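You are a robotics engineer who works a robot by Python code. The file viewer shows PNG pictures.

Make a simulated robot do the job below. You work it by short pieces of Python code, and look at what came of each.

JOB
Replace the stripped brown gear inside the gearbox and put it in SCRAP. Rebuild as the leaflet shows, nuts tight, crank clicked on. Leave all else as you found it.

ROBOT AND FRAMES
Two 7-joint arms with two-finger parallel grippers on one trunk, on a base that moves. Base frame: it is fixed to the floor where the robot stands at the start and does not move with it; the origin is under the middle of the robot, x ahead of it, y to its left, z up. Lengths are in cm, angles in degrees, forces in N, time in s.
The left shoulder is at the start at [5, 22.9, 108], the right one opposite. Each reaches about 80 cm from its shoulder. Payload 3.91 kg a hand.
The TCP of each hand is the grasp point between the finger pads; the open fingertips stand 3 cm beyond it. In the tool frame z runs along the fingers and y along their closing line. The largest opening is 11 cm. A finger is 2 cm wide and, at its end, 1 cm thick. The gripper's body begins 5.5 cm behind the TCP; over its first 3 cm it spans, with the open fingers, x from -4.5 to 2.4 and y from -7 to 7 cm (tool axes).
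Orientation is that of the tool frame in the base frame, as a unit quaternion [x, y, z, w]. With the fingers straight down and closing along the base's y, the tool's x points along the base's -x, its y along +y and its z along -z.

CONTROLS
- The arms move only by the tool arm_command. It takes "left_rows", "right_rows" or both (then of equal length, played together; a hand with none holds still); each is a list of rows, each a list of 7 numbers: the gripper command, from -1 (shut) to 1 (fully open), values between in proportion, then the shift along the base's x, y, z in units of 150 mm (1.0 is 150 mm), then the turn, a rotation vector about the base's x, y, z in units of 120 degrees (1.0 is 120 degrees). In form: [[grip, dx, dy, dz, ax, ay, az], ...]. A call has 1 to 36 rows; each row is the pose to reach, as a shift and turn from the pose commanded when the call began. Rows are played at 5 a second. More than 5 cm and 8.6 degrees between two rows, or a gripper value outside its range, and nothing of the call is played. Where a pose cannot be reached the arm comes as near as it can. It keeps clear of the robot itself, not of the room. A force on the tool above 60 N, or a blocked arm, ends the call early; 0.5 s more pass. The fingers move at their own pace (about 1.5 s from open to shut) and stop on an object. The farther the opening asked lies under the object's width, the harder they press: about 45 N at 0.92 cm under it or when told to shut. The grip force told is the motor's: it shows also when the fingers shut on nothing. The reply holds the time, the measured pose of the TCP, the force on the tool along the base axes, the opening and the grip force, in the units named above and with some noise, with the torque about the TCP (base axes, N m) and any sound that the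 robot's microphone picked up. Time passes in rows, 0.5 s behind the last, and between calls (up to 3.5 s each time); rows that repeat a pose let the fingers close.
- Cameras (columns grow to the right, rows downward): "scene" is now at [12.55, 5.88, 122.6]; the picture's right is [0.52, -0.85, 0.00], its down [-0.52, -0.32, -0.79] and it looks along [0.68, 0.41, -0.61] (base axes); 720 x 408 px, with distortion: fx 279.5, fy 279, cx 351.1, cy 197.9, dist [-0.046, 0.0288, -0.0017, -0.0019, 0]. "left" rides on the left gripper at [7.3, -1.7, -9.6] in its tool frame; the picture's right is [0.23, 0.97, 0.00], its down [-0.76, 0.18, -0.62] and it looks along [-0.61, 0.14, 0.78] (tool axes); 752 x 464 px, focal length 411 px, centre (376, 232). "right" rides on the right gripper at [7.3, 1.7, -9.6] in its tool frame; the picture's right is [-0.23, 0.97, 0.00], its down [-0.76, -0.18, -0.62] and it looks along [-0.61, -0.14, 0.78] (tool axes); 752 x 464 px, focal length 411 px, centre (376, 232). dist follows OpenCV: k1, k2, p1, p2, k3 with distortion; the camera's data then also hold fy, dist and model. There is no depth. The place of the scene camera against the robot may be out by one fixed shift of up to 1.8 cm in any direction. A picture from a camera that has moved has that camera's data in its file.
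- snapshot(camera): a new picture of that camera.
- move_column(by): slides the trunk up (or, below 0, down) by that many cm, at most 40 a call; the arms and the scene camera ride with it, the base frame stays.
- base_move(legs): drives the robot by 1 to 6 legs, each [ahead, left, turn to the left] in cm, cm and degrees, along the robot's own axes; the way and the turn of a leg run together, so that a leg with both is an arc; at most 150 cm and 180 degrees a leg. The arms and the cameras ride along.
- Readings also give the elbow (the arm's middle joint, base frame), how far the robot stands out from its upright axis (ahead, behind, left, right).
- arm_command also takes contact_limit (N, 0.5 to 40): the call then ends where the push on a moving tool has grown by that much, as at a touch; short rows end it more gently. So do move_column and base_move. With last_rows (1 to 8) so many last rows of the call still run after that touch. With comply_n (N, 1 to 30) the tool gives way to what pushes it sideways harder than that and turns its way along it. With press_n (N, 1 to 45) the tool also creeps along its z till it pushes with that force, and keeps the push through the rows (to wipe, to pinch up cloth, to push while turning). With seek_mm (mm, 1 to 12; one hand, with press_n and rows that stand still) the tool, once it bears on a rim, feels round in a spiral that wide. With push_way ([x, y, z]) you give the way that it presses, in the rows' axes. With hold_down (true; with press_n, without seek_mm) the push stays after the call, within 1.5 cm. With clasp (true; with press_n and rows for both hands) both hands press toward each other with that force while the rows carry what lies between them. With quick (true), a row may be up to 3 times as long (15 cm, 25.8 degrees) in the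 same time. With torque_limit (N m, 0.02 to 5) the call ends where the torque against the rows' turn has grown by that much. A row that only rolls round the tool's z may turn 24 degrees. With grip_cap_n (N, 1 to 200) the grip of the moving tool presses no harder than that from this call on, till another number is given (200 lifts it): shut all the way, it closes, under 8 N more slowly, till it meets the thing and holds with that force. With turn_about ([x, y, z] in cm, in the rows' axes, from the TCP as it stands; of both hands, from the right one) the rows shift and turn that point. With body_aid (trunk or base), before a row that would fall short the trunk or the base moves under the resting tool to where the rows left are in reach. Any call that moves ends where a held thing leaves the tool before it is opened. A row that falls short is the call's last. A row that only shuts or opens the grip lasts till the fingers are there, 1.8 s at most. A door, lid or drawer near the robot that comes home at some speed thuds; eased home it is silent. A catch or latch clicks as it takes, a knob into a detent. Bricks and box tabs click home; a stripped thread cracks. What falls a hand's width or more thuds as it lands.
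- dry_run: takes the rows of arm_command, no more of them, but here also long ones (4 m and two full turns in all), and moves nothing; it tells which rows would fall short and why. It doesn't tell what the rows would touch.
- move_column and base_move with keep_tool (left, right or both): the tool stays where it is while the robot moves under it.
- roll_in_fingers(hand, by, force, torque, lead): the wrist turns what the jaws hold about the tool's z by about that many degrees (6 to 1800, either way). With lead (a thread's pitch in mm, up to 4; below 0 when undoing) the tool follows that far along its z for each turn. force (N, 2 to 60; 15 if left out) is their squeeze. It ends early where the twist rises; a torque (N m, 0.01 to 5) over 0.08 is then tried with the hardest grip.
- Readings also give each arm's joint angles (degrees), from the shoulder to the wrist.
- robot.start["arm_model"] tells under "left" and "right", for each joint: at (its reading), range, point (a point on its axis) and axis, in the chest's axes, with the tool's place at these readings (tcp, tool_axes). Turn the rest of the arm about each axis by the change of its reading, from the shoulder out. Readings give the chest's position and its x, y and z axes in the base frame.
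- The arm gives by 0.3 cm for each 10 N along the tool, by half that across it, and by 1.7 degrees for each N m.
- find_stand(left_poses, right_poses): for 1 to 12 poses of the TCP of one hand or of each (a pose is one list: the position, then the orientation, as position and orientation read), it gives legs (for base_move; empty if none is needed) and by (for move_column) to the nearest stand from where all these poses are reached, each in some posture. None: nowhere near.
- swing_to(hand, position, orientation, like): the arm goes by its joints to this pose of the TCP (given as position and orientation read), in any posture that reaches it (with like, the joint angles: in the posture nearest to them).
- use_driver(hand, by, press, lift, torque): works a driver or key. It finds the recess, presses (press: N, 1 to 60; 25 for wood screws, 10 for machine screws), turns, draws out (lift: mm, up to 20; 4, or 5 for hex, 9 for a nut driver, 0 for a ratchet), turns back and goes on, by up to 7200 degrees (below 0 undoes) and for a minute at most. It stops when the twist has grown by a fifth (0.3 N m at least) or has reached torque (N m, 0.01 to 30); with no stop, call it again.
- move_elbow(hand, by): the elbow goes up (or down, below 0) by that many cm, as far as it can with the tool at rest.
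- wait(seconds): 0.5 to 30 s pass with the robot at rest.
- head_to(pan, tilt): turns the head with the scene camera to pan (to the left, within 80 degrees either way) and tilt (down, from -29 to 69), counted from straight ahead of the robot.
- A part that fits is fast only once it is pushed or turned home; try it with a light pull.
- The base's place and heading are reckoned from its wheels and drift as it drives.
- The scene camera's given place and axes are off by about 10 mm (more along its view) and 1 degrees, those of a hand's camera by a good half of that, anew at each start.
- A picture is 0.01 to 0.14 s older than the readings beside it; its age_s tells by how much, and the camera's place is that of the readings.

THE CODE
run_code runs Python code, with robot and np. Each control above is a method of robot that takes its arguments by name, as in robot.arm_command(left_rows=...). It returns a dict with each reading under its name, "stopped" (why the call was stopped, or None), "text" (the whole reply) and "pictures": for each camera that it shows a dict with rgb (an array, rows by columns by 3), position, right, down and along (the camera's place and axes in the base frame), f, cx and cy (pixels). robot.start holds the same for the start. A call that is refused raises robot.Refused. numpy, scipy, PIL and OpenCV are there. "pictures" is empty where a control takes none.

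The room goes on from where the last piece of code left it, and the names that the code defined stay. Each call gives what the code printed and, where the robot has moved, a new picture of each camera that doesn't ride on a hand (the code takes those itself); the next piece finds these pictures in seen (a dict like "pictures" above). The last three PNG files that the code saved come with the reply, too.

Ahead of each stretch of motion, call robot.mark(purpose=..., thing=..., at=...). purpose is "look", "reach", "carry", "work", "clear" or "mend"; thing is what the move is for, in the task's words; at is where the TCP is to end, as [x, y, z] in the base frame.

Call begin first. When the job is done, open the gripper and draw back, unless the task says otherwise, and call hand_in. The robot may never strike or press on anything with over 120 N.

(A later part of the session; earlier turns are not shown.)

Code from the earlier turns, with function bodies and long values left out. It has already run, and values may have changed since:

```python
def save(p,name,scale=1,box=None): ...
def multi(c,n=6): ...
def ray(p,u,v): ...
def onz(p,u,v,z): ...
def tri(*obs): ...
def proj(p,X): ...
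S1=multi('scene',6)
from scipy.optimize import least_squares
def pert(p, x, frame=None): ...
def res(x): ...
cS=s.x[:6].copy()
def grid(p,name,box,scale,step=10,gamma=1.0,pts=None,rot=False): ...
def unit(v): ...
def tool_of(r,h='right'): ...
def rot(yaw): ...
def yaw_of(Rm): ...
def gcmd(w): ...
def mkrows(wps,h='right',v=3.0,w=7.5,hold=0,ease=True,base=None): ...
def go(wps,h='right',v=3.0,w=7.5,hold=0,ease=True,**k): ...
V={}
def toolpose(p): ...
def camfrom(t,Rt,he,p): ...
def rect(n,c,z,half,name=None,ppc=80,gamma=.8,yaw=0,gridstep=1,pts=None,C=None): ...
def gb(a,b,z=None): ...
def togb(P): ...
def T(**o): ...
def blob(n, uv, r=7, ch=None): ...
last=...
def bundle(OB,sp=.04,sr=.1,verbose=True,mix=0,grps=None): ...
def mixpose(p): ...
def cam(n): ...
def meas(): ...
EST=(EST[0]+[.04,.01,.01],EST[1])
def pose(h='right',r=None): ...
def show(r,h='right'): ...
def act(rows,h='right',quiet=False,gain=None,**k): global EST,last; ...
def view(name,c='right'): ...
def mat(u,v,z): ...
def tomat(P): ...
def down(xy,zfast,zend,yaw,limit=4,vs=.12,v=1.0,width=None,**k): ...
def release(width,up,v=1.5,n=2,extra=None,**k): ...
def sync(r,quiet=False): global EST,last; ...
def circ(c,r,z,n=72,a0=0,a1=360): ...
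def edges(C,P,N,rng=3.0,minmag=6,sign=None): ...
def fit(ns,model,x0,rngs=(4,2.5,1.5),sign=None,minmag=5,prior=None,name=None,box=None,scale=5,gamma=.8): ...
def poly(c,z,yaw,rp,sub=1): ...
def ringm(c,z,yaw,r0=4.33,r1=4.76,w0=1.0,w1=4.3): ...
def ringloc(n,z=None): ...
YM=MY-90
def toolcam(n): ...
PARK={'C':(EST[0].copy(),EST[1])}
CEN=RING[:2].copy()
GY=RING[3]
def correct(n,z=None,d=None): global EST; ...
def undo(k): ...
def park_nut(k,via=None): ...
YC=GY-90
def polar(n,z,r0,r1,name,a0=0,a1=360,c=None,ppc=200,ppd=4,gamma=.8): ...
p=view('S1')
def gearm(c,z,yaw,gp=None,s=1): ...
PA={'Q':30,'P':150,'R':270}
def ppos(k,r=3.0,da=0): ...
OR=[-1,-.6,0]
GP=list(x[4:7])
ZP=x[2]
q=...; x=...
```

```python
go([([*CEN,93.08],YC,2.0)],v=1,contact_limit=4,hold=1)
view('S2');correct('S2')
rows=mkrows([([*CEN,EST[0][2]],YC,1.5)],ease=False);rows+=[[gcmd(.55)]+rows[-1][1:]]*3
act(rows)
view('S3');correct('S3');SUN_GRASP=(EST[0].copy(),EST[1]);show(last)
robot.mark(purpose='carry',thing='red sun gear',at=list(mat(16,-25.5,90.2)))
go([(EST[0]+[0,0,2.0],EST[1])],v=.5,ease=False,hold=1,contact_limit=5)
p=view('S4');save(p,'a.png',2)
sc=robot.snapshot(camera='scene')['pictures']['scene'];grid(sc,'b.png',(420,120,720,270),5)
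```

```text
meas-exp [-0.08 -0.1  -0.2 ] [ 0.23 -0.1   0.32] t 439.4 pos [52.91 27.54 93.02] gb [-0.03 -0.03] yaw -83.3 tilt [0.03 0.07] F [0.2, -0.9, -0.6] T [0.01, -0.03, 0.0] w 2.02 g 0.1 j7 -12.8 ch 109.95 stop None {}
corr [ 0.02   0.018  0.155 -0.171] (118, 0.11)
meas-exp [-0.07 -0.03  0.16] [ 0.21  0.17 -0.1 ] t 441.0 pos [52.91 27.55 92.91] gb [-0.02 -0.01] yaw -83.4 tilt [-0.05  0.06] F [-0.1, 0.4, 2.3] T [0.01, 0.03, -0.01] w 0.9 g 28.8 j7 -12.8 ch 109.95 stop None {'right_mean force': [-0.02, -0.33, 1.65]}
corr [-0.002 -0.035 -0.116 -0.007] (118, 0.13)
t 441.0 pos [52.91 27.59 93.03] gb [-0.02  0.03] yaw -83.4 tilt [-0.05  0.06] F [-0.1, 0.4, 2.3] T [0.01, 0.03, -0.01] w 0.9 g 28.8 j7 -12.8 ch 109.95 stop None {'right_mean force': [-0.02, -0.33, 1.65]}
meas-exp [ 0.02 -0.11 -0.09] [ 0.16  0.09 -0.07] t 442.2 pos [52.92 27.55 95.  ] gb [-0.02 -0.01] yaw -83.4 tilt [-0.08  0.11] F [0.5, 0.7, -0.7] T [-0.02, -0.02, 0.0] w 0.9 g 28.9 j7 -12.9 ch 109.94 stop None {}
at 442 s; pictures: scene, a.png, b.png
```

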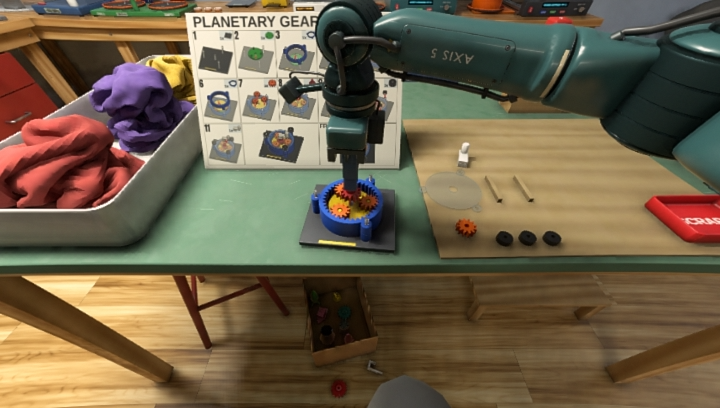

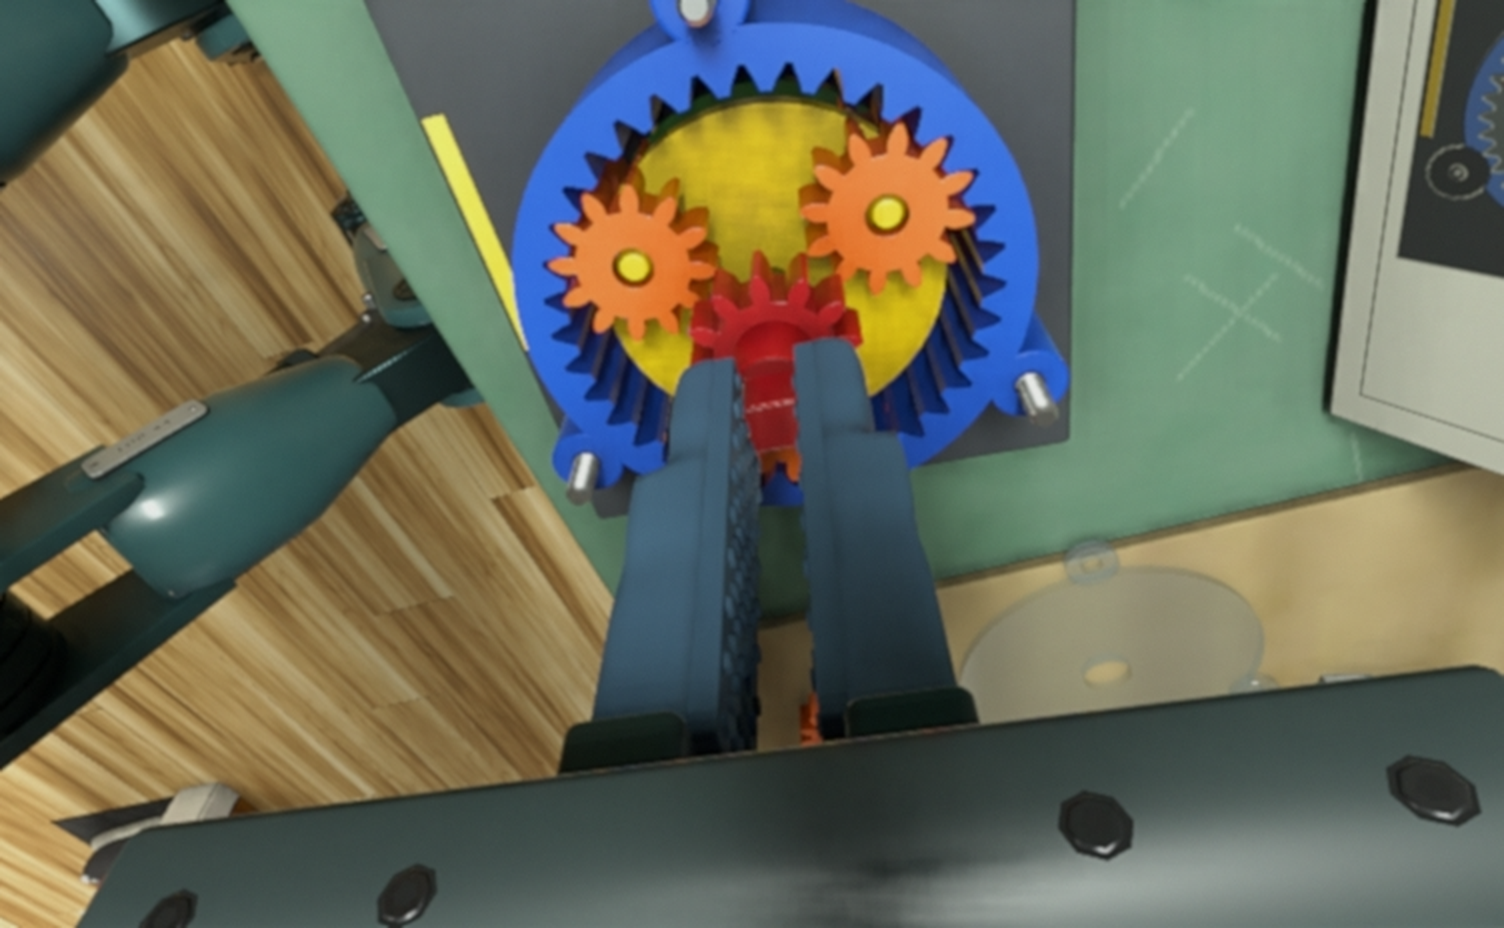

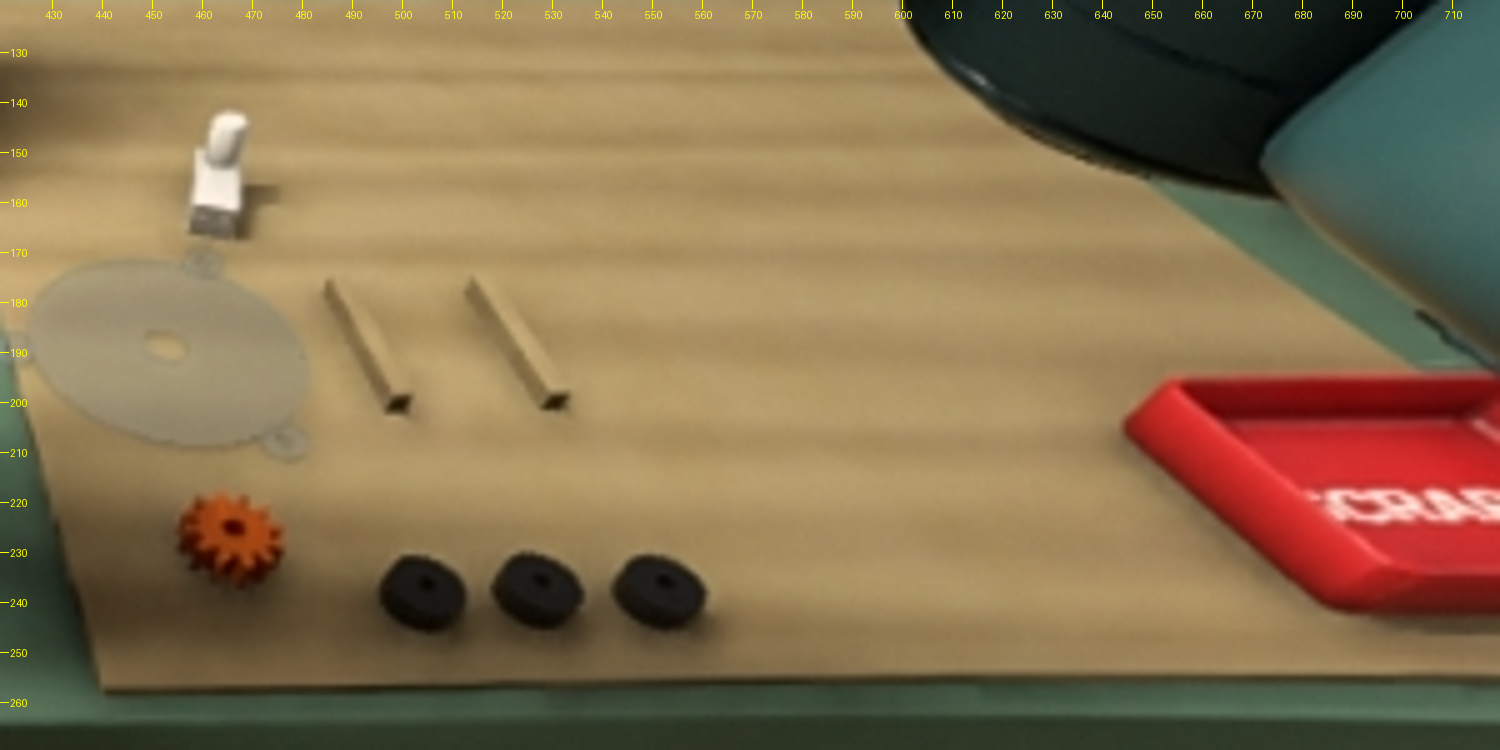

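```python
sp=[([53.85,7.72,85.95],(466.2,225)),([*PARK['B'][0][:2],86.0],(504.7,236.2)),([*PARK['A'][0][:2],86.0],(527.7,235.6)),([*PARK['C'][0][:2],86.0],(552.2,235.6)),([47.2,12.15,84.7],(440,257.3)),([63.8,9.45,85],(452.5,188.5)),([63.65,-4.69,84.65],(527.3,201.3)),([70.3,-2.91,85.62],(513.5,175))]
s=least_squares(lambda x:np.r_[np.concatenate([(proj(pert(sc,x),X)[0]-uv)/.5 for X,uv in sp]),(x-cS)/.7],cS);print(s.x.round(2),s.cost);cS2=s.x
scc=pert(sc,cS2)
for uv in ((644.3,205),(686,241.7),(719,254.5),(704,193)): print(uv,tomat(onz(scc,*uv,84.7)))
for h in (1.8,2.2,2.6): print(h,tomat(onz(scc,654.5,194.7,84.7+h)),tomat(onz(scc,696,234,84.7+h)))
S1d=pert(S1,cS2);print([tomat(onz(S1d,*uv,87)) for uv in ((405,137),(444,128),(469,144),(425,155))])
```

```text
[-1.95  0.39  0.89 -0.52  0.29  0.51] 6.6947267346583885
(644.3, 205) [ 10.53 -42.01]
(686, 241.7) [  2.03 -41.85]
(719, 254.5) [ -0.42 -44.28]
(704, 193) [ 13.48 -55.29]
1.8 [ 11.45 -43.22] [  2.25 -41.98]
2.2 [ 11.04 -42.57] [  1.95 -41.36]
2.6 [ 10.64 -41.93] [  1.65 -40.73]
[array([ 11.7 , -41.39]), array([ 11.09, -52.63]), array([  2.67, -52.89]), array([  3.49, -40.99])]
at 442 s; pictures: none, as the robot has not moved
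```

```python
SNP=mat(16.5,-25.8,0)[:2]
p0=EST[0]
go([(p0+[0,0,2.0],YC,None,1.5),(p0+[2,-5,3.0],YC+1),([*(SNP+[-2,5]),96],YM),([*SNP,91.3],YM,None,2)],v=4)
r=down(SNP,90.6,89.8,YM,limit=3)
PARK['sun']=(EST[0].copy(),EST[1])
p=view('S5');save(p,'a.png',2)
```

```text
meas-exp [ 0.04 -0.06 -0.23] [-0.34 -0.19 -0.01] t 445.8 pos [69.29 -9.12 91.16] gb [ 12.   -38.33] yaw -76.5 tilt [ 0.12 -0.2 ] F [0.4, -0.7, 0.1] T [-0.01, -0.03, 0.01] w 0.9 g 28.9 j7 -71.6 ch 110.2 stop None {}
meas-exp [-0.01  0.06  0.37] [ 0.18 -0.07 -0.02] t 448.2 pos [69.26 -9.02 90.17] gb [ 11.99 -38.23] yaw -76.5 tilt [0.07 0.18] F [0.3, -0.9, 0.7] T [-0.01, 0.04, 0.02] w 0.9 g 28.8 j7 -71.7 ch 110.2 stop stopped in row 8 (right hand): the force on the tool changed by as much as was asked; the commanded pose now lies on the row's line, as far along as the tool got {'stopped in row 8 (right hand)': "the force on the tool changed by as much as was asked; the commanded pose now lies on the row's line, as far along as the tool got"}
at 448 s; pictures: scene, a.png
```

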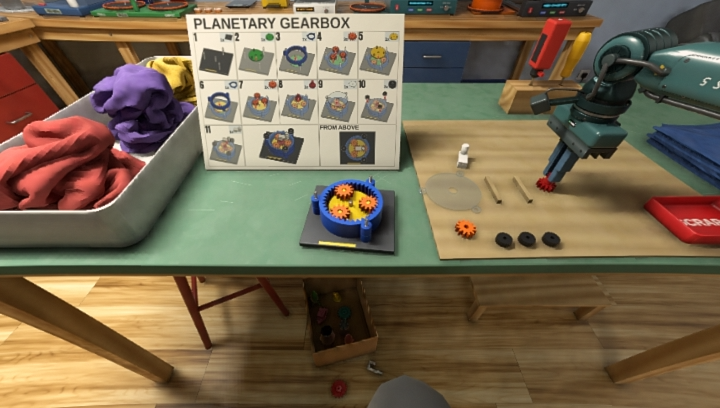

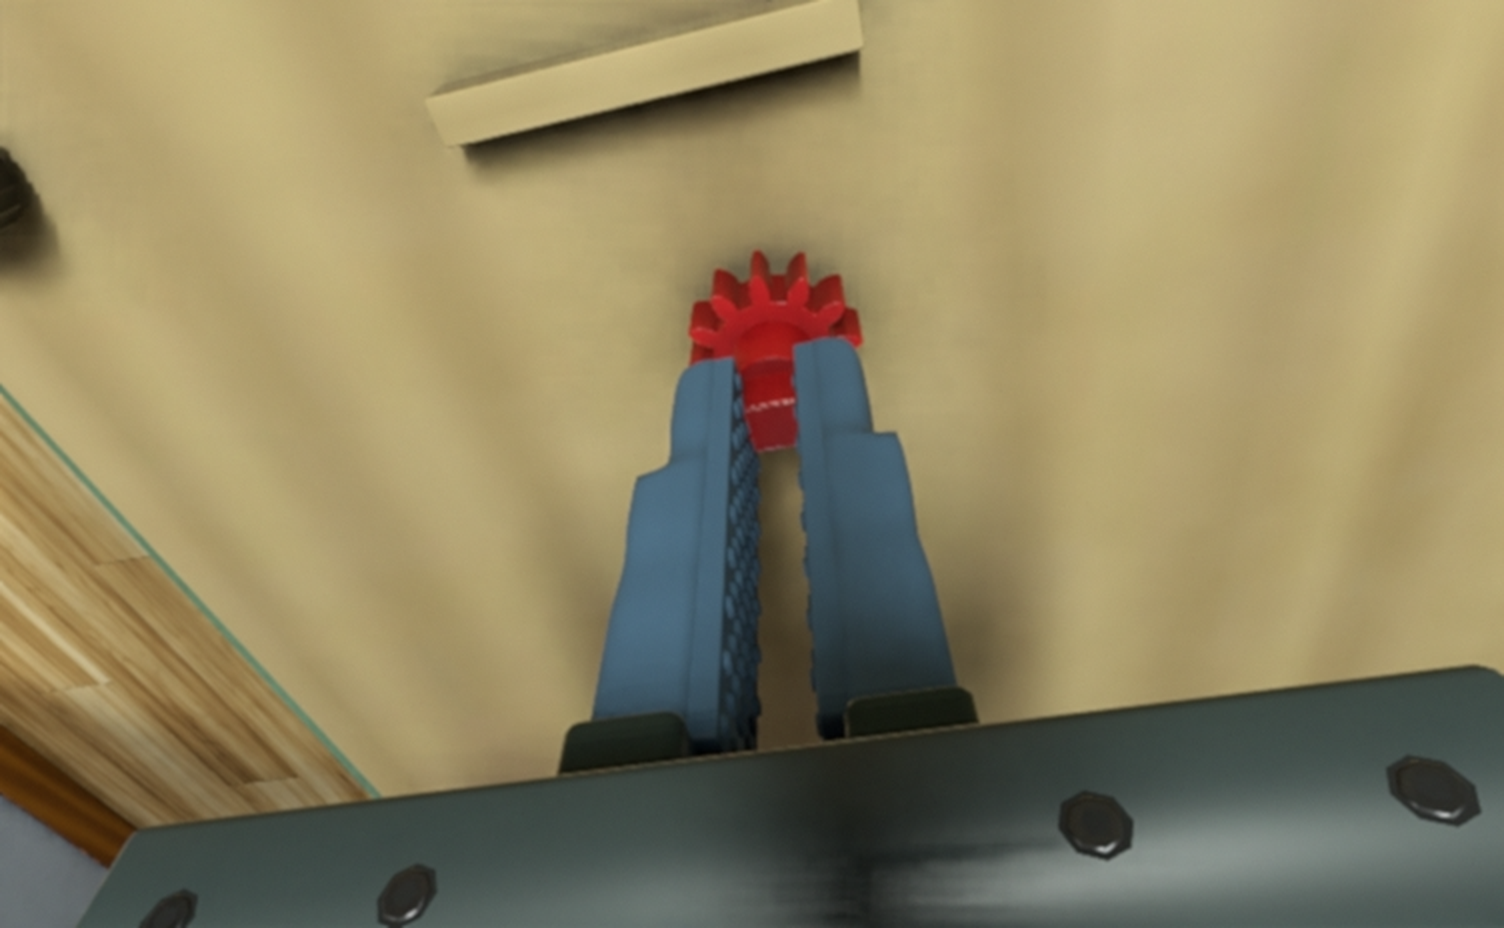

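```python
PY={'R':GY-90,'P':GY-30,'Q':GY-150}
PN={'R':'right upper planet','P':'near upper planet','Q':'far upper planet'}
def settle(s=.5):
    global last
    last=robot.wait(seconds=s)
robot.mark(purpose='clear',thing='red sun gear',at=list(EST[0]+[0,0,2.5]))
act(release(2.6,2.5,v=1.2))
view('S6')
robot.mark(purpose='reach',thing=PN['R'],at=[*ppos('R',2.0),90.85])
go([([66,-1,95.5],YM,3.75),([54.5,22,95.5],YC),([*ppos('R',2.0),92.4],YC,3.75,1.5)],v=4,hold=3)
p=view('T1');correct('T1');show(last);save(p,'a.png',2);save(V['S6'],'b.png')
```

```text
meas-exp [-0.1  -0.04  0.03] [-0.03  0.03 -0.01] t 450.1 pos [69.23 -9.03 92.67] gb [ 11.96 -38.24] yaw -76.5 tilt [0.06 0.17] F [0.4, 0.5, 0.0] T [0.01, 0.01, -0.02] w 2.56 g 0.1 j7 -71.6 ch 110.2 stop None {}
meas-exp [-0.02 -0.16 -0.05] [0.13 0.43 0.22] t 453.6 pos [53.15 25.48 92.37] gb [-0.02 -2.09] yaw -83.2 tilt [-0.26  0.08] F [0.6, -1.0, 1.2] T [0.06, 0.0, 0.0] w 3.78 g 0.0 j7 -13.3 ch 110.2 stop None {'right_mean force': [-0.09, 0.01, 0.05]}
corr [ 0.019 -0.005  0.031 -0.139] (109, 0.15)
t 453.6 pos [53.13 25.49 92.34] gb [-0.04 -2.09] yaw -83.2 tilt [-0.26  0.08] F [0.6, -1.0, 1.2] T [0.06, 0.0, 0.0] w 3.78 g 0.0 j7 -13.3 ch 110.2 stop None {'right_mean force': [-0.09, 0.01, 0.05]}
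at 454 s; pictures: scene, a.png, b.png
```

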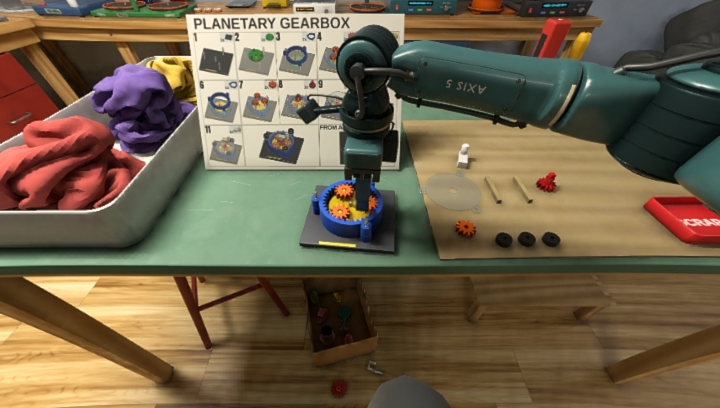

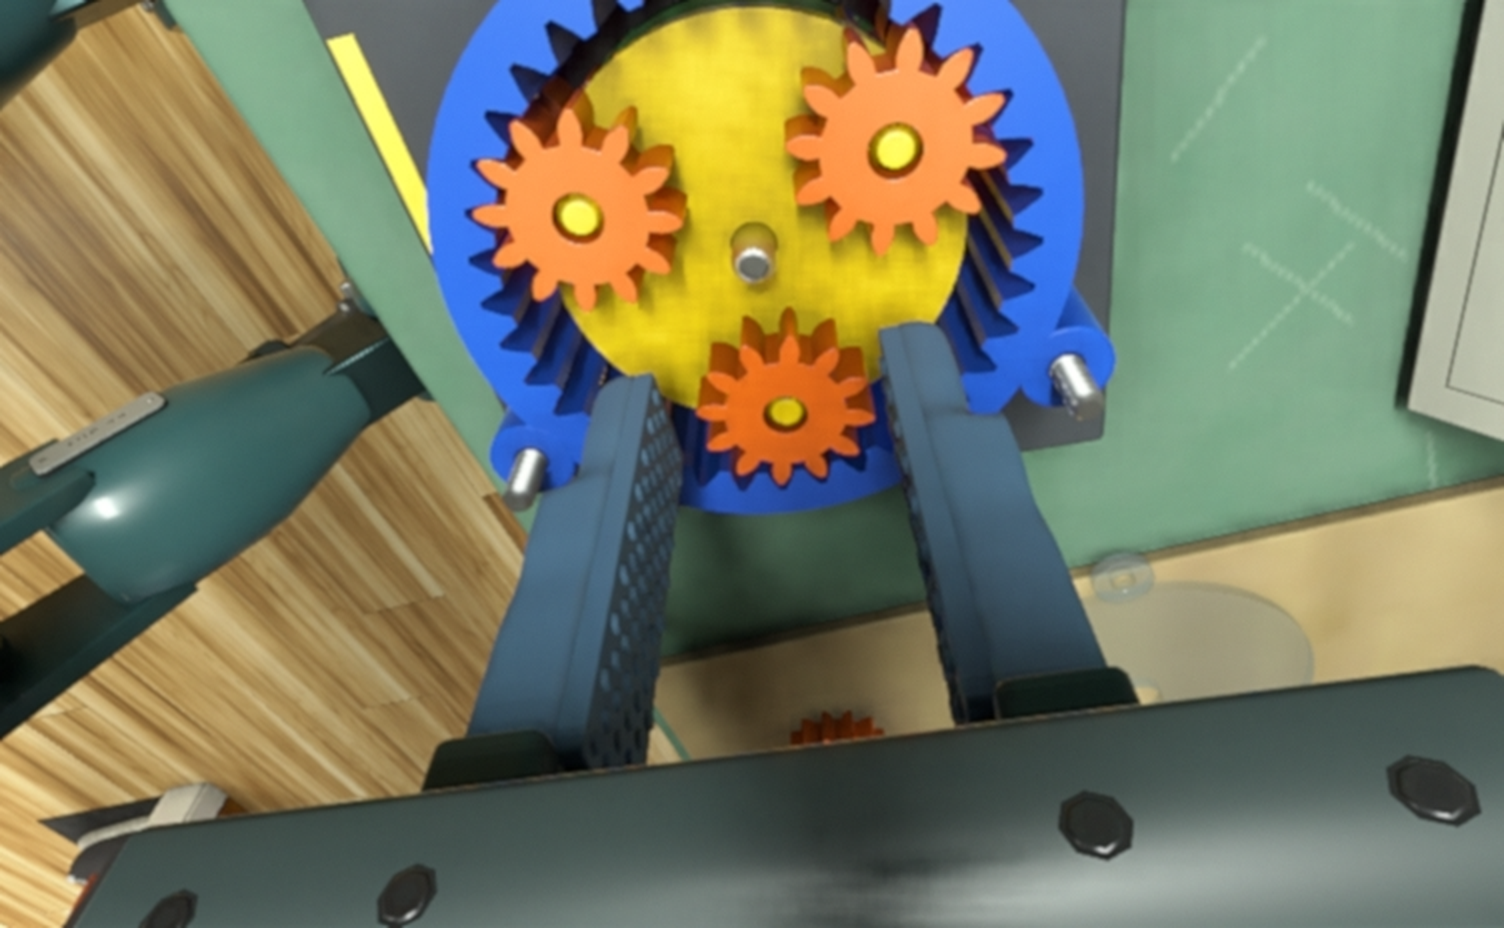

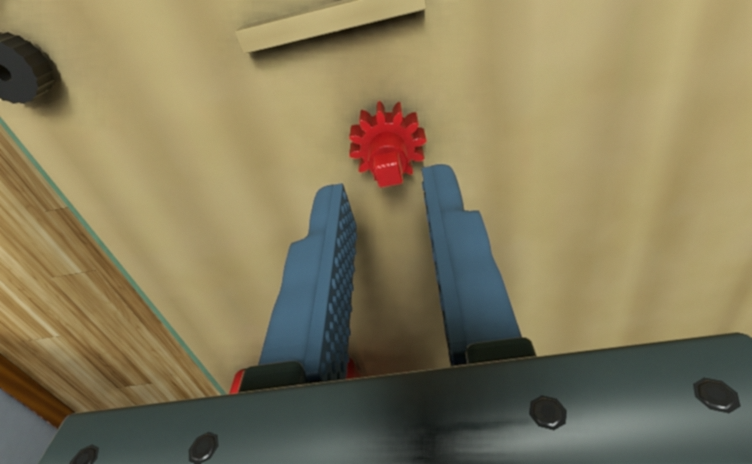

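```python
def planets(n,z=None,ks='PQR',sign=None,ph=None):
    o={}
    for k in ks:
        x,q=fit(n,lambda x:gearm(x[:2],z or ZP,x[2]),[*ppos(k),GY+15+(ph or 0)],rngs=(3,2,1.5),sign=sign or OR,minmag=2);o[k]=x
        print(k,togb(x[:2]),'phase %.1f'%(x[2]-GY),q,end='; ')
    print();return o
planets('T1')
go([([*ppos('R',2.02),91.9],PY['R'],3.75,.5),([*ppos('R',2.02),90.9],PY['R'],3.75,.25)],ease=False,hold=2,contact_limit=3)
p=view('T2');correct('T2');show(last);save(p,'a.png',2);planets('T2')
```

```text
P [-2.6   1.53] phase 15.3 (48, 0.31); Q [2.59 1.5 ] phase 14.9 (46, 0.27); R [-0.04 -3.  ] phase 15.6 (48, 0.24); 
meas-exp [-0.12  0.03  0.01] [-0.27 -0.1   0.17] t 455.2 pos [53.13 25.57 90.9 ] gb [-0.04 -2.01] yaw -83.3 tilt [ 0.03 -0.08] F [-0.2, 0.0, 0.2] T [0.01, 0.02, -0.01] w 3.78 g 0.0 j7 -13.0 ch 110.2 stop None {'right_mean force': [-0.13, -0.11, -0.3]}
corr [-0.019 -0.095  0.046 -0.123] (111, 0.18)
t 455.2 pos [53.15 25.66 90.86] gb [-0.01 -1.92] yaw -83.3 tilt [ 0.03 -0.08] F [-0.2, 0.0, 0.2] T [0.01, 0.02, -0.01] w 3.78 g 0.0 j7 -13.0 ch 110.2 stop None {'right_mean force': [-0.13, -0.11, -0.3]}
P [-2.6   1.53] phase 15.3 (47, 0.31); Q [2.59 1.5 ] phase 14.9 (48, 0.28); R [-0.04 -2.99] phase 15.8 (48, 0.33);
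at 455 s; pictures: scene, a.png
```

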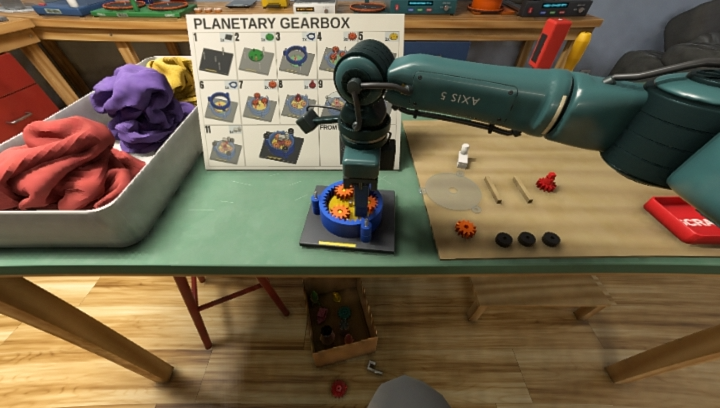

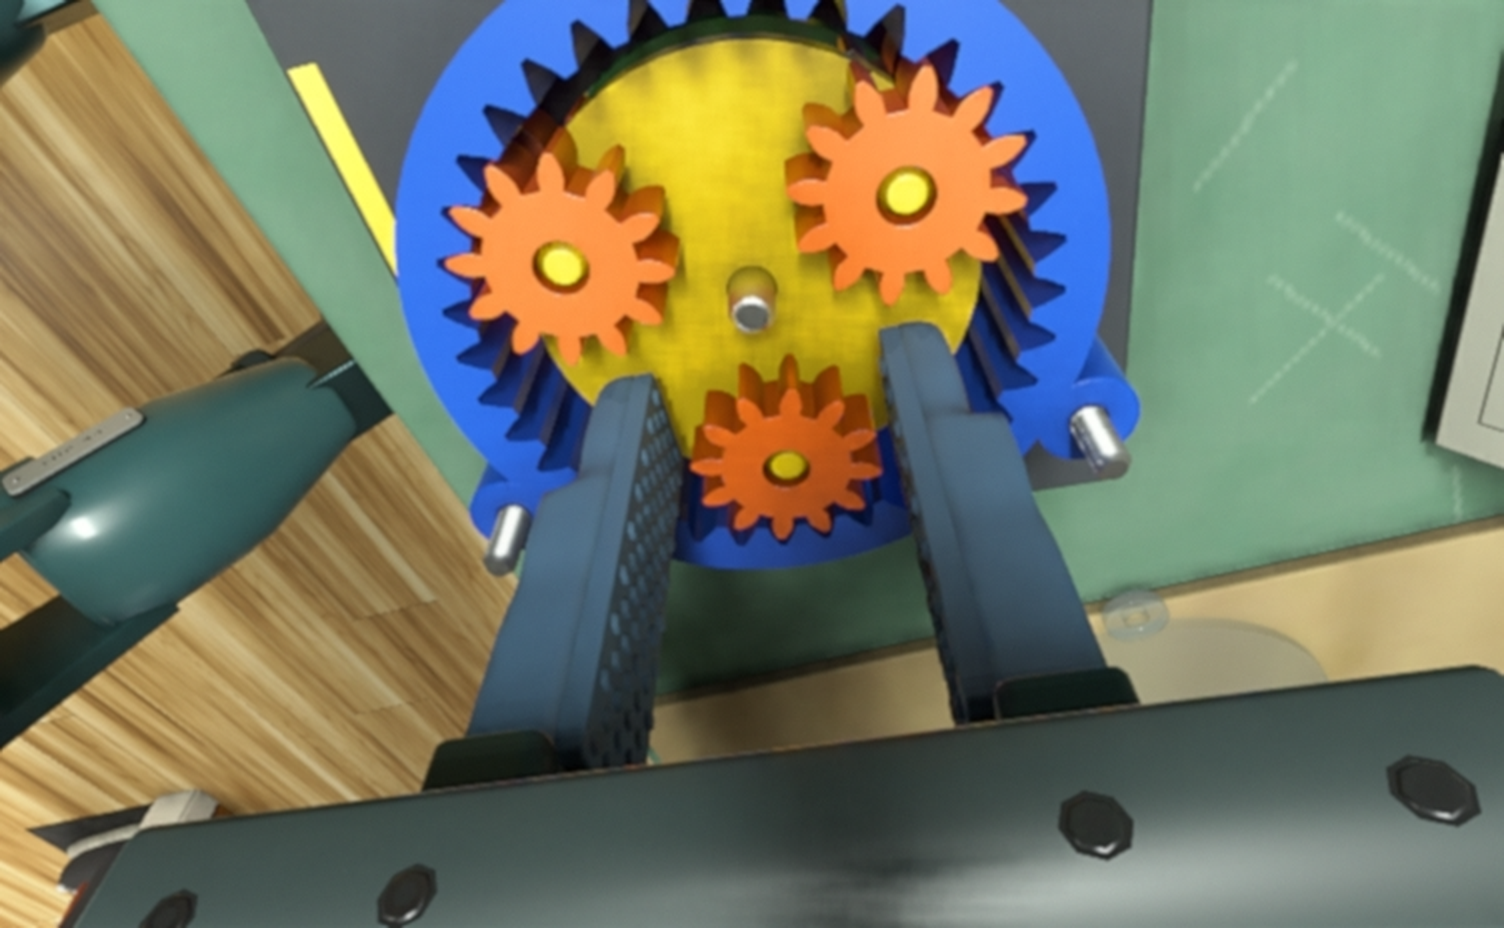

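```python
PG={}
def grip_planet(k,nm,c=2.05,z=None,w=2.98,ringz=None,da=0):
    rows=mkrows([([*ppos(k,c,da),EST[0][2]],PY[k]+da,3.6)],ease=False);rows+=[[gcmd(3.3)]+rows[-1][1:]]+[[gcmd(w)]+rows[-1][1:]]*3
    act(rows)
    view(nm);correct(nm,ringz);show(last)
grip_planet('R','T3');o=planets('T3');PG['R']=(EST[0].copy(),EST[1],o['R'])
robot.mark(purpose='carry',thing=PN['R'],at=list(mat(7.7,-21,88)))
go([(EST[0]+[0,0,1.8],EST[1])],v=.4,ease=False,hold=1,contact_limit=5)
p=view('T4');save(p,'a.png',2)
```

```text
meas-exp [-0.06  0.05  0.1 ] [-0.21 -0.15 -0.23] t 456.5 pos [53.15 25.54 90.89] gb [-0.02 -2.03] yaw -83.4 tilt [ 0.04 -0.06] F [0.2, 0.2, -0.2] T [-0.01, 0.0, 0.02] w 3.24 g 9.8 j7 -12.5 ch 110.2 stop None {'right_mean force': [0.13, -0.26, 0.18]}
corr [-0.03  -0.026  0.025  0.28 ] (109, 0.16)
t 456.5 pos [53.18 25.57 90.86] gb [ 0.02 -2.01] yaw -83.4 tilt [ 0.04 -0.06] F [0.2, 0.2, -0.2] T [-0.01, 0.0, 0.02] w 3.24 g 9.8 j7 -12.5 ch 110.2 stop None {'right_mean force': [0.13, -0.26, 0.18]}
P [-2.62  1.51] phase 15.7 (48, 0.37); Q [2.58 1.51] phase 15.3 (47, 0.27); R [ 0.01 -3.  ] phase 15.9 (48, 0.34); 
meas-exp [ 0.   -0.02  0.1 ] [-0.14 -0.14 -0.18] t 457.9 pos [53.18 25.56 92.69] gb [ 0.02 -2.02] yaw -83.5 tilt [ 0.08 -0.11] F [0.1, 0.0, -0.5] T [-0.01, -0.03, -0.03] w 3.24 g 10.1 j7 -12.5 ch 110.2 stop None {}
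at 458 s; pictures: scene, a.png
```

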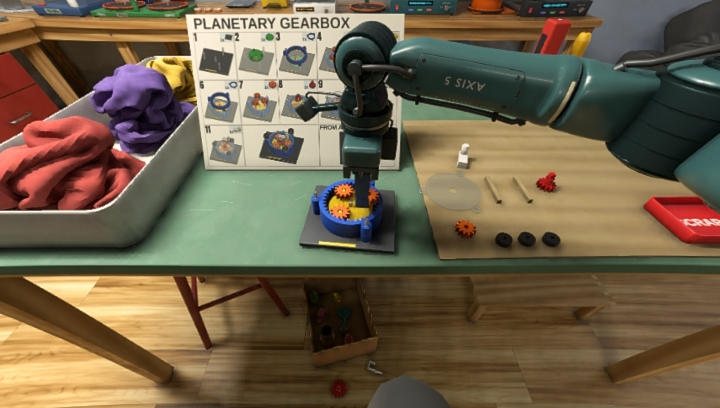

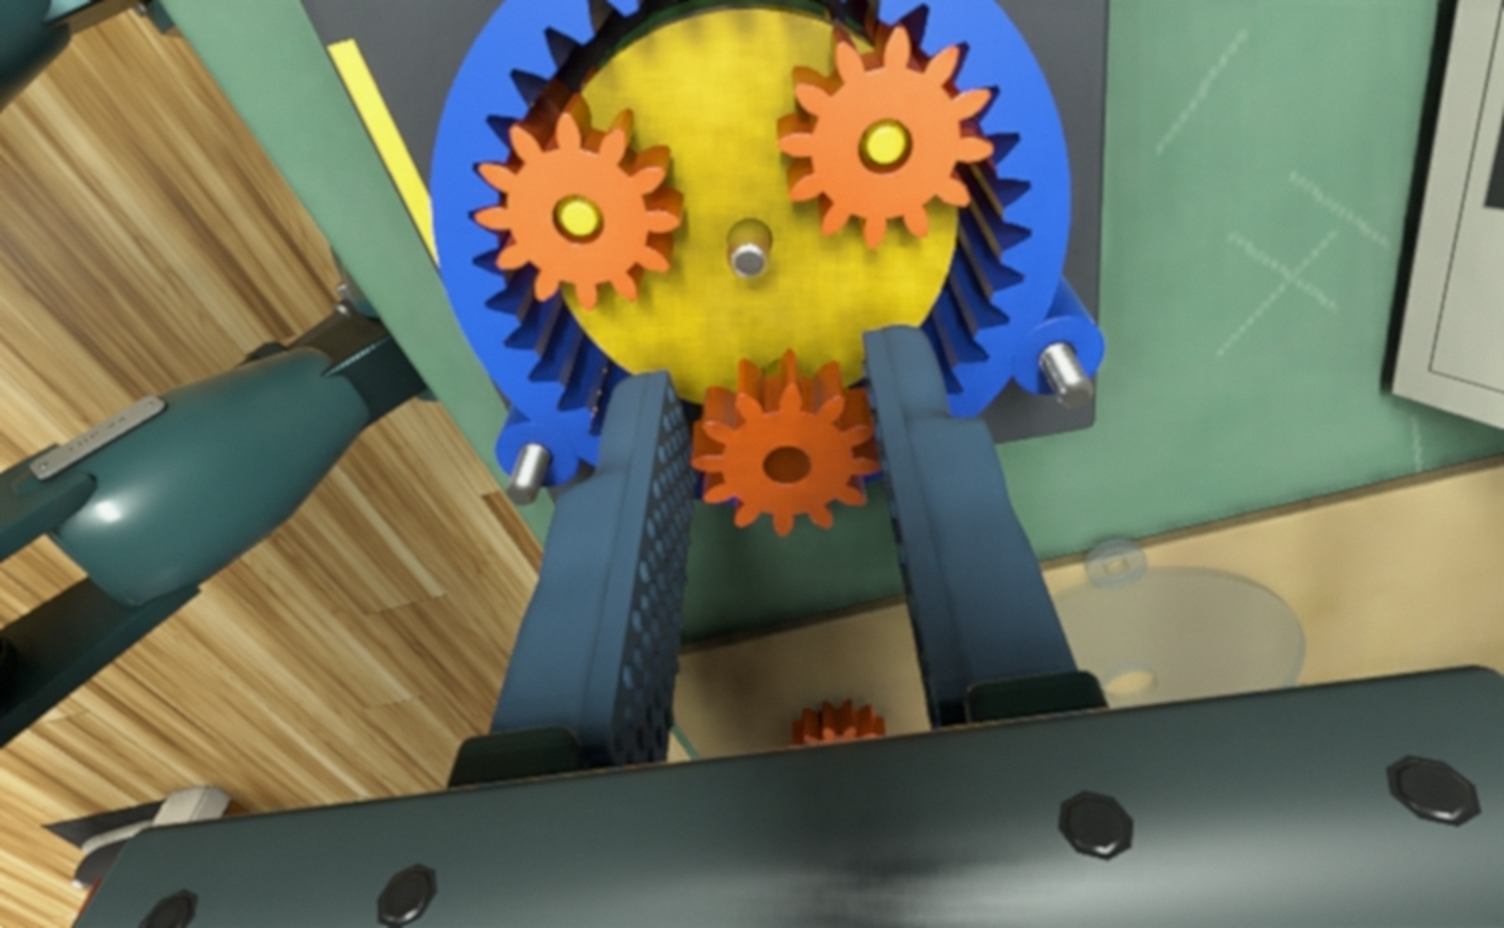

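```python
PP={'R':mat(7.7,-21,0)[:2],'P':mat(7.7,-18.5,0)[:2],'Q':mat(7.7,-14,0)[:2]}
def park_planet(k):
    p0=EST[0];y0=yaw_of(EST[1].as_matrix());y0=y0-360 if y0>90 else y0
    go([(p0+[0,0,1.9],y0,None,1.5),(p0+[.5,-4,2.8],y0+(YM-y0)*.15),([*(PP[k]+[-.5,4]),93],YM),([*PP[k],89],YM,None,2)],v=4)
    r=down(PP[k],88.4,87.6,YM,limit=2.5)
    PARK['p'+k]=(EST[0].copy(),EST[1]);view('pk'+k);return r
def to_planet(k,nm,c=2.02,zh=92.4,ringz=None,da=0):
    robot.mark(purpose='reach',thing=PN[k],at=[*ppos(k,c,da),zh-1.5])
    xy=ppos(k,c,da);p0=EST[0]
    go([([*(p0[:2]+[-.5,5]),94.5],YM+(PY[k]-YM)*.15,3.75),([*(xy+[.5,-3]),95.3],PY[k]+da),([*xy,zh],PY[k]+da,3.75,1.5)],v=4,hold=3)
    p=view(nm);correct(nm,ringz);show(last);return p
r=park_planet('R')
assert r['stopped'] and abs(EST[0][2]-88)<.3
robot.mark(purpose='clear',thing=PN['R'],at=list(EST[0]+[0,0,2.2]))
act(release(3.9,2.2,v=1.2));view('pkR2')
p=to_planet('P','T5');planets('T5',ks='PQ');save(p,'a.png',2);save(V['pkR2'],'b.png')
```

```text
meas-exp [ 0.06 -0.1  -0.02] [0.   0.11 0.01] t 461.1 pos [59.63 -6.53 88.99] gb [  2.7  -34.64] yaw -76.5 tilt [-0.06  0.  ] F [1.0, 0.3, -0.6] T [0.0, 0.0, 0.01] w 3.24 g 10.3 j7 -54.2 ch 110.2 stop None {}
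meas-exp [-0.   -0.17  0.37] [-0.08  0.1  -0.06] t 463.1 pos [59.59 -6.64 87.97] gb [  2.65 -34.75] yaw -76.6 tilt [-0.1  -0.08] F [-1.1, -0.4, 0.3] T [-0.03, 0.01, 0.0] w 3.24 g 9.6 j7 -54.0 ch 110.19 stop stopped in row 7 (right hand): the force on the tool changed by as much as was asked; the commanded pose now lies on the row's line, as far along as the tool got {'stopped in row 7 (right hand)': "the force on the tool changed by as much as was asked; the commanded pose now lies on the row's line, as far along as the tool got"}
meas-exp [-0.09  0.07  0.1 ] [ 0.05 -0.01 -0.02] t 464.9 pos [59.56 -6.62 90.2 ] gb [  2.63 -34.72] yaw -76.6 tilt [-0.1  -0.07] F [0.1, 0.3, 0.2] T [-0.03, 0.05, 0.0] w 3.92 g 0.0 j7 -53.8 ch 110.2 stop None {}
meas-exp [0.07 0.15 0.01] [ 0.08  0.09 -0.04] t 468.3 pos [51.12 28.46 92.41] gb [-1.7  1.1] yaw -23.4 tilt [-0.05  0.05] F [-0.7, -0.2, -0.1] T [-0.01, 0.0, 0.0] w 3.74 g 0.0 j7 -69.6 ch 110.2 stop None {'right_mean force': [0.12, 0.09, -0.01]}
corr [ 0.054 -0.127 -0.006  0.163] (103, 0.12)
t 468.3 pos [51.06 28.58 92.41] gb [-1.74  1.23] yaw -23.4 tilt [-0.05  0.05] F [-0.7, -0.2, -0.1] T [-0.01, 0.0, 0.0] w 3.74 g 0.0 j7 -69.6 ch 110.2 stop None {'right_mean force': [0.12, 0.09, -0.01]}
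P [-2.63  1.51] phase 16.1 (45, 0.36); Q [2.55 1.54] phase 16.1 (20, 0.3);
at 468 s; pictures: scene, a.png, b.png
```

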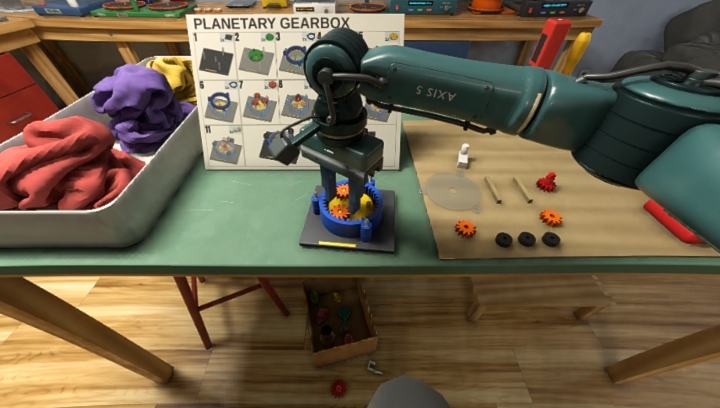

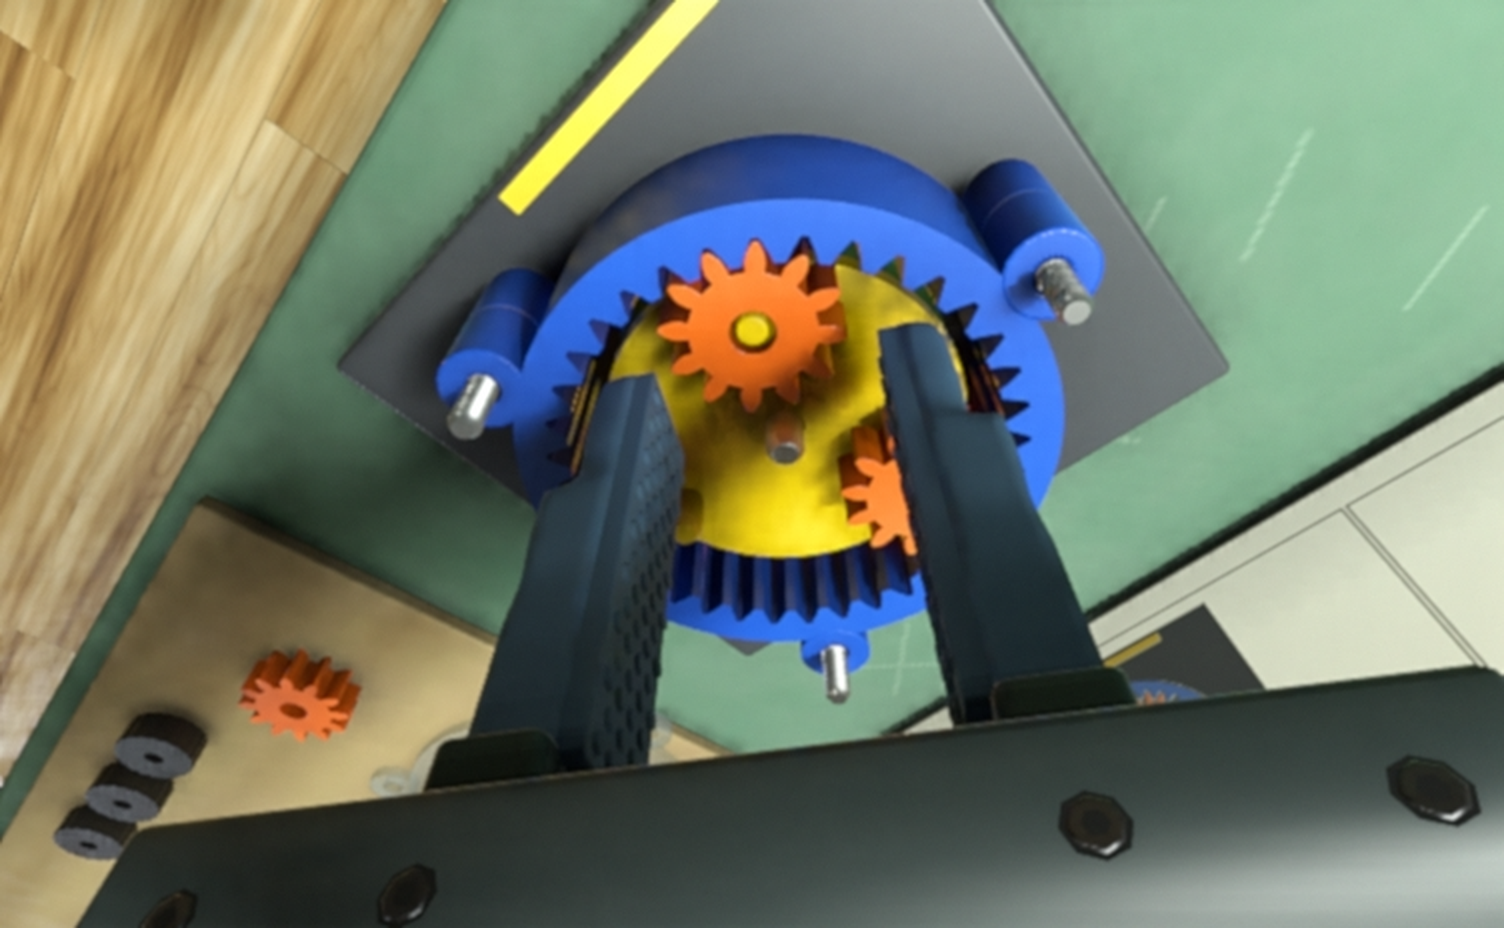

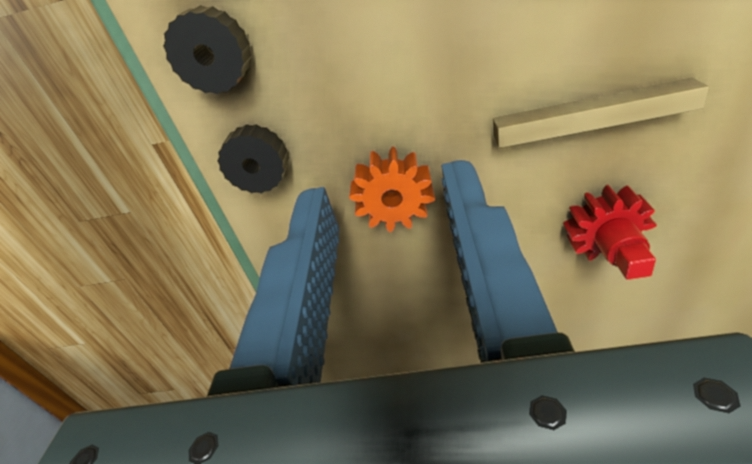

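```python
def take_planet(k,nm,ks):
    r=go([([*ppos(k,2.02),91.9],PY[k],3.75,.3),([*ppos(k,2.02),90.9],PY[k],3.75,.25)],ease=False,hold=2,contact_limit=3)
    view(nm+'a');correct(nm+'a');show(last)
    assert not r['stopped']
    grip_planet(k,nm+'b');o=planets(nm+'b',ks=ks);PG[k]=(EST[0].copy(),EST[1],o[k])
    robot.mark(purpose='carry',thing=PN[k],at=[*PP[k],88])
    r=go([(EST[0]+[0,0,1.8],EST[1])],v=.4,ease=False,contact_limit=5)
    p=view(nm+'c');save(p,'a.png',2)
take_planet('P','T6','PQ')
```

```text
meas-exp [ 0.1  -0.07 -0.02] [ 0.08  0.14 -0.09] t 470.1 pos [51.11 28.35 90.89] gb [-1.72  0.99] yaw -23.4 tilt [-0.04  0.02] F [1.2, -0.8, -0.2] T [0.03, 0.02, -0.01] w 3.74 g 0.0 j7 -69.8 ch 110.71 stop None {'right_mean force': [0.28, -0.01, -0.05]}
corr [-0.036 -0.015 -0.009  0.191] (103, 0.11)
t 470.1 pos [51.14 28.36 90.9 ] gb [-1.68  1.  ] yaw -23.4 tilt [-0.04  0.02] F [1.2, -0.8, -0.2] T [0.03, 0.02, -0.01] w 3.74 g 0.0 j7 -69.8 ch 110.71 stop None {'right_mean force': [0.28, -0.01, -0.05]}
meas-exp [ 0.06 -0.08 -0.07] [ 0.15  0.12 -0.06] t 471.4 pos [51.07 28.35 90.88] gb [-1.76  1.  ] yaw -23.4 tilt [-0.04  0.04] F [0.0, 0.2, 0.1] T [0.02, 0.02, 0.0] w 3.2 g 12.7 j7 -69.6 ch 110.71 stop None {'right_mean force': [-0.09, -0.07, 0.1]}
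corr [ 0.025  0.012 -0.022  0.193] (102, 0.1)
t 471.4 pos [51.04 28.34 90.9 ] gb [-1.79  0.99] yaw -23.4 tilt [-0.04  0.04] F [0.0, 0.2, 0.1] T [0.02, 0.02, 0.0] w 3.2 g 12.7 j7 -69.6 ch 110.71 stop None {'right_mean force': [-0.09, -0.07, 0.1]}
P [-2.64  1.47] phase 14.5 (43, 0.38); Q [2.56 1.54] phase 15.4 (19, 0.39); 
meas-exp [-0.01 -0.07  0.05] [ 0.08  0.07 -0.1 ] t 472.9 pos [51.04 28.32 92.72] gb [-1.79  0.97] yaw -23.4 tilt [-0.06  0.07] F [-0.2, 0.5, -0.4] T [0.02, 0.01, -0.04] w 3.2 g 13.1 j7 -69.4 ch 110.71 stop None {}
at 473 s; pictures: scene, a.png
```

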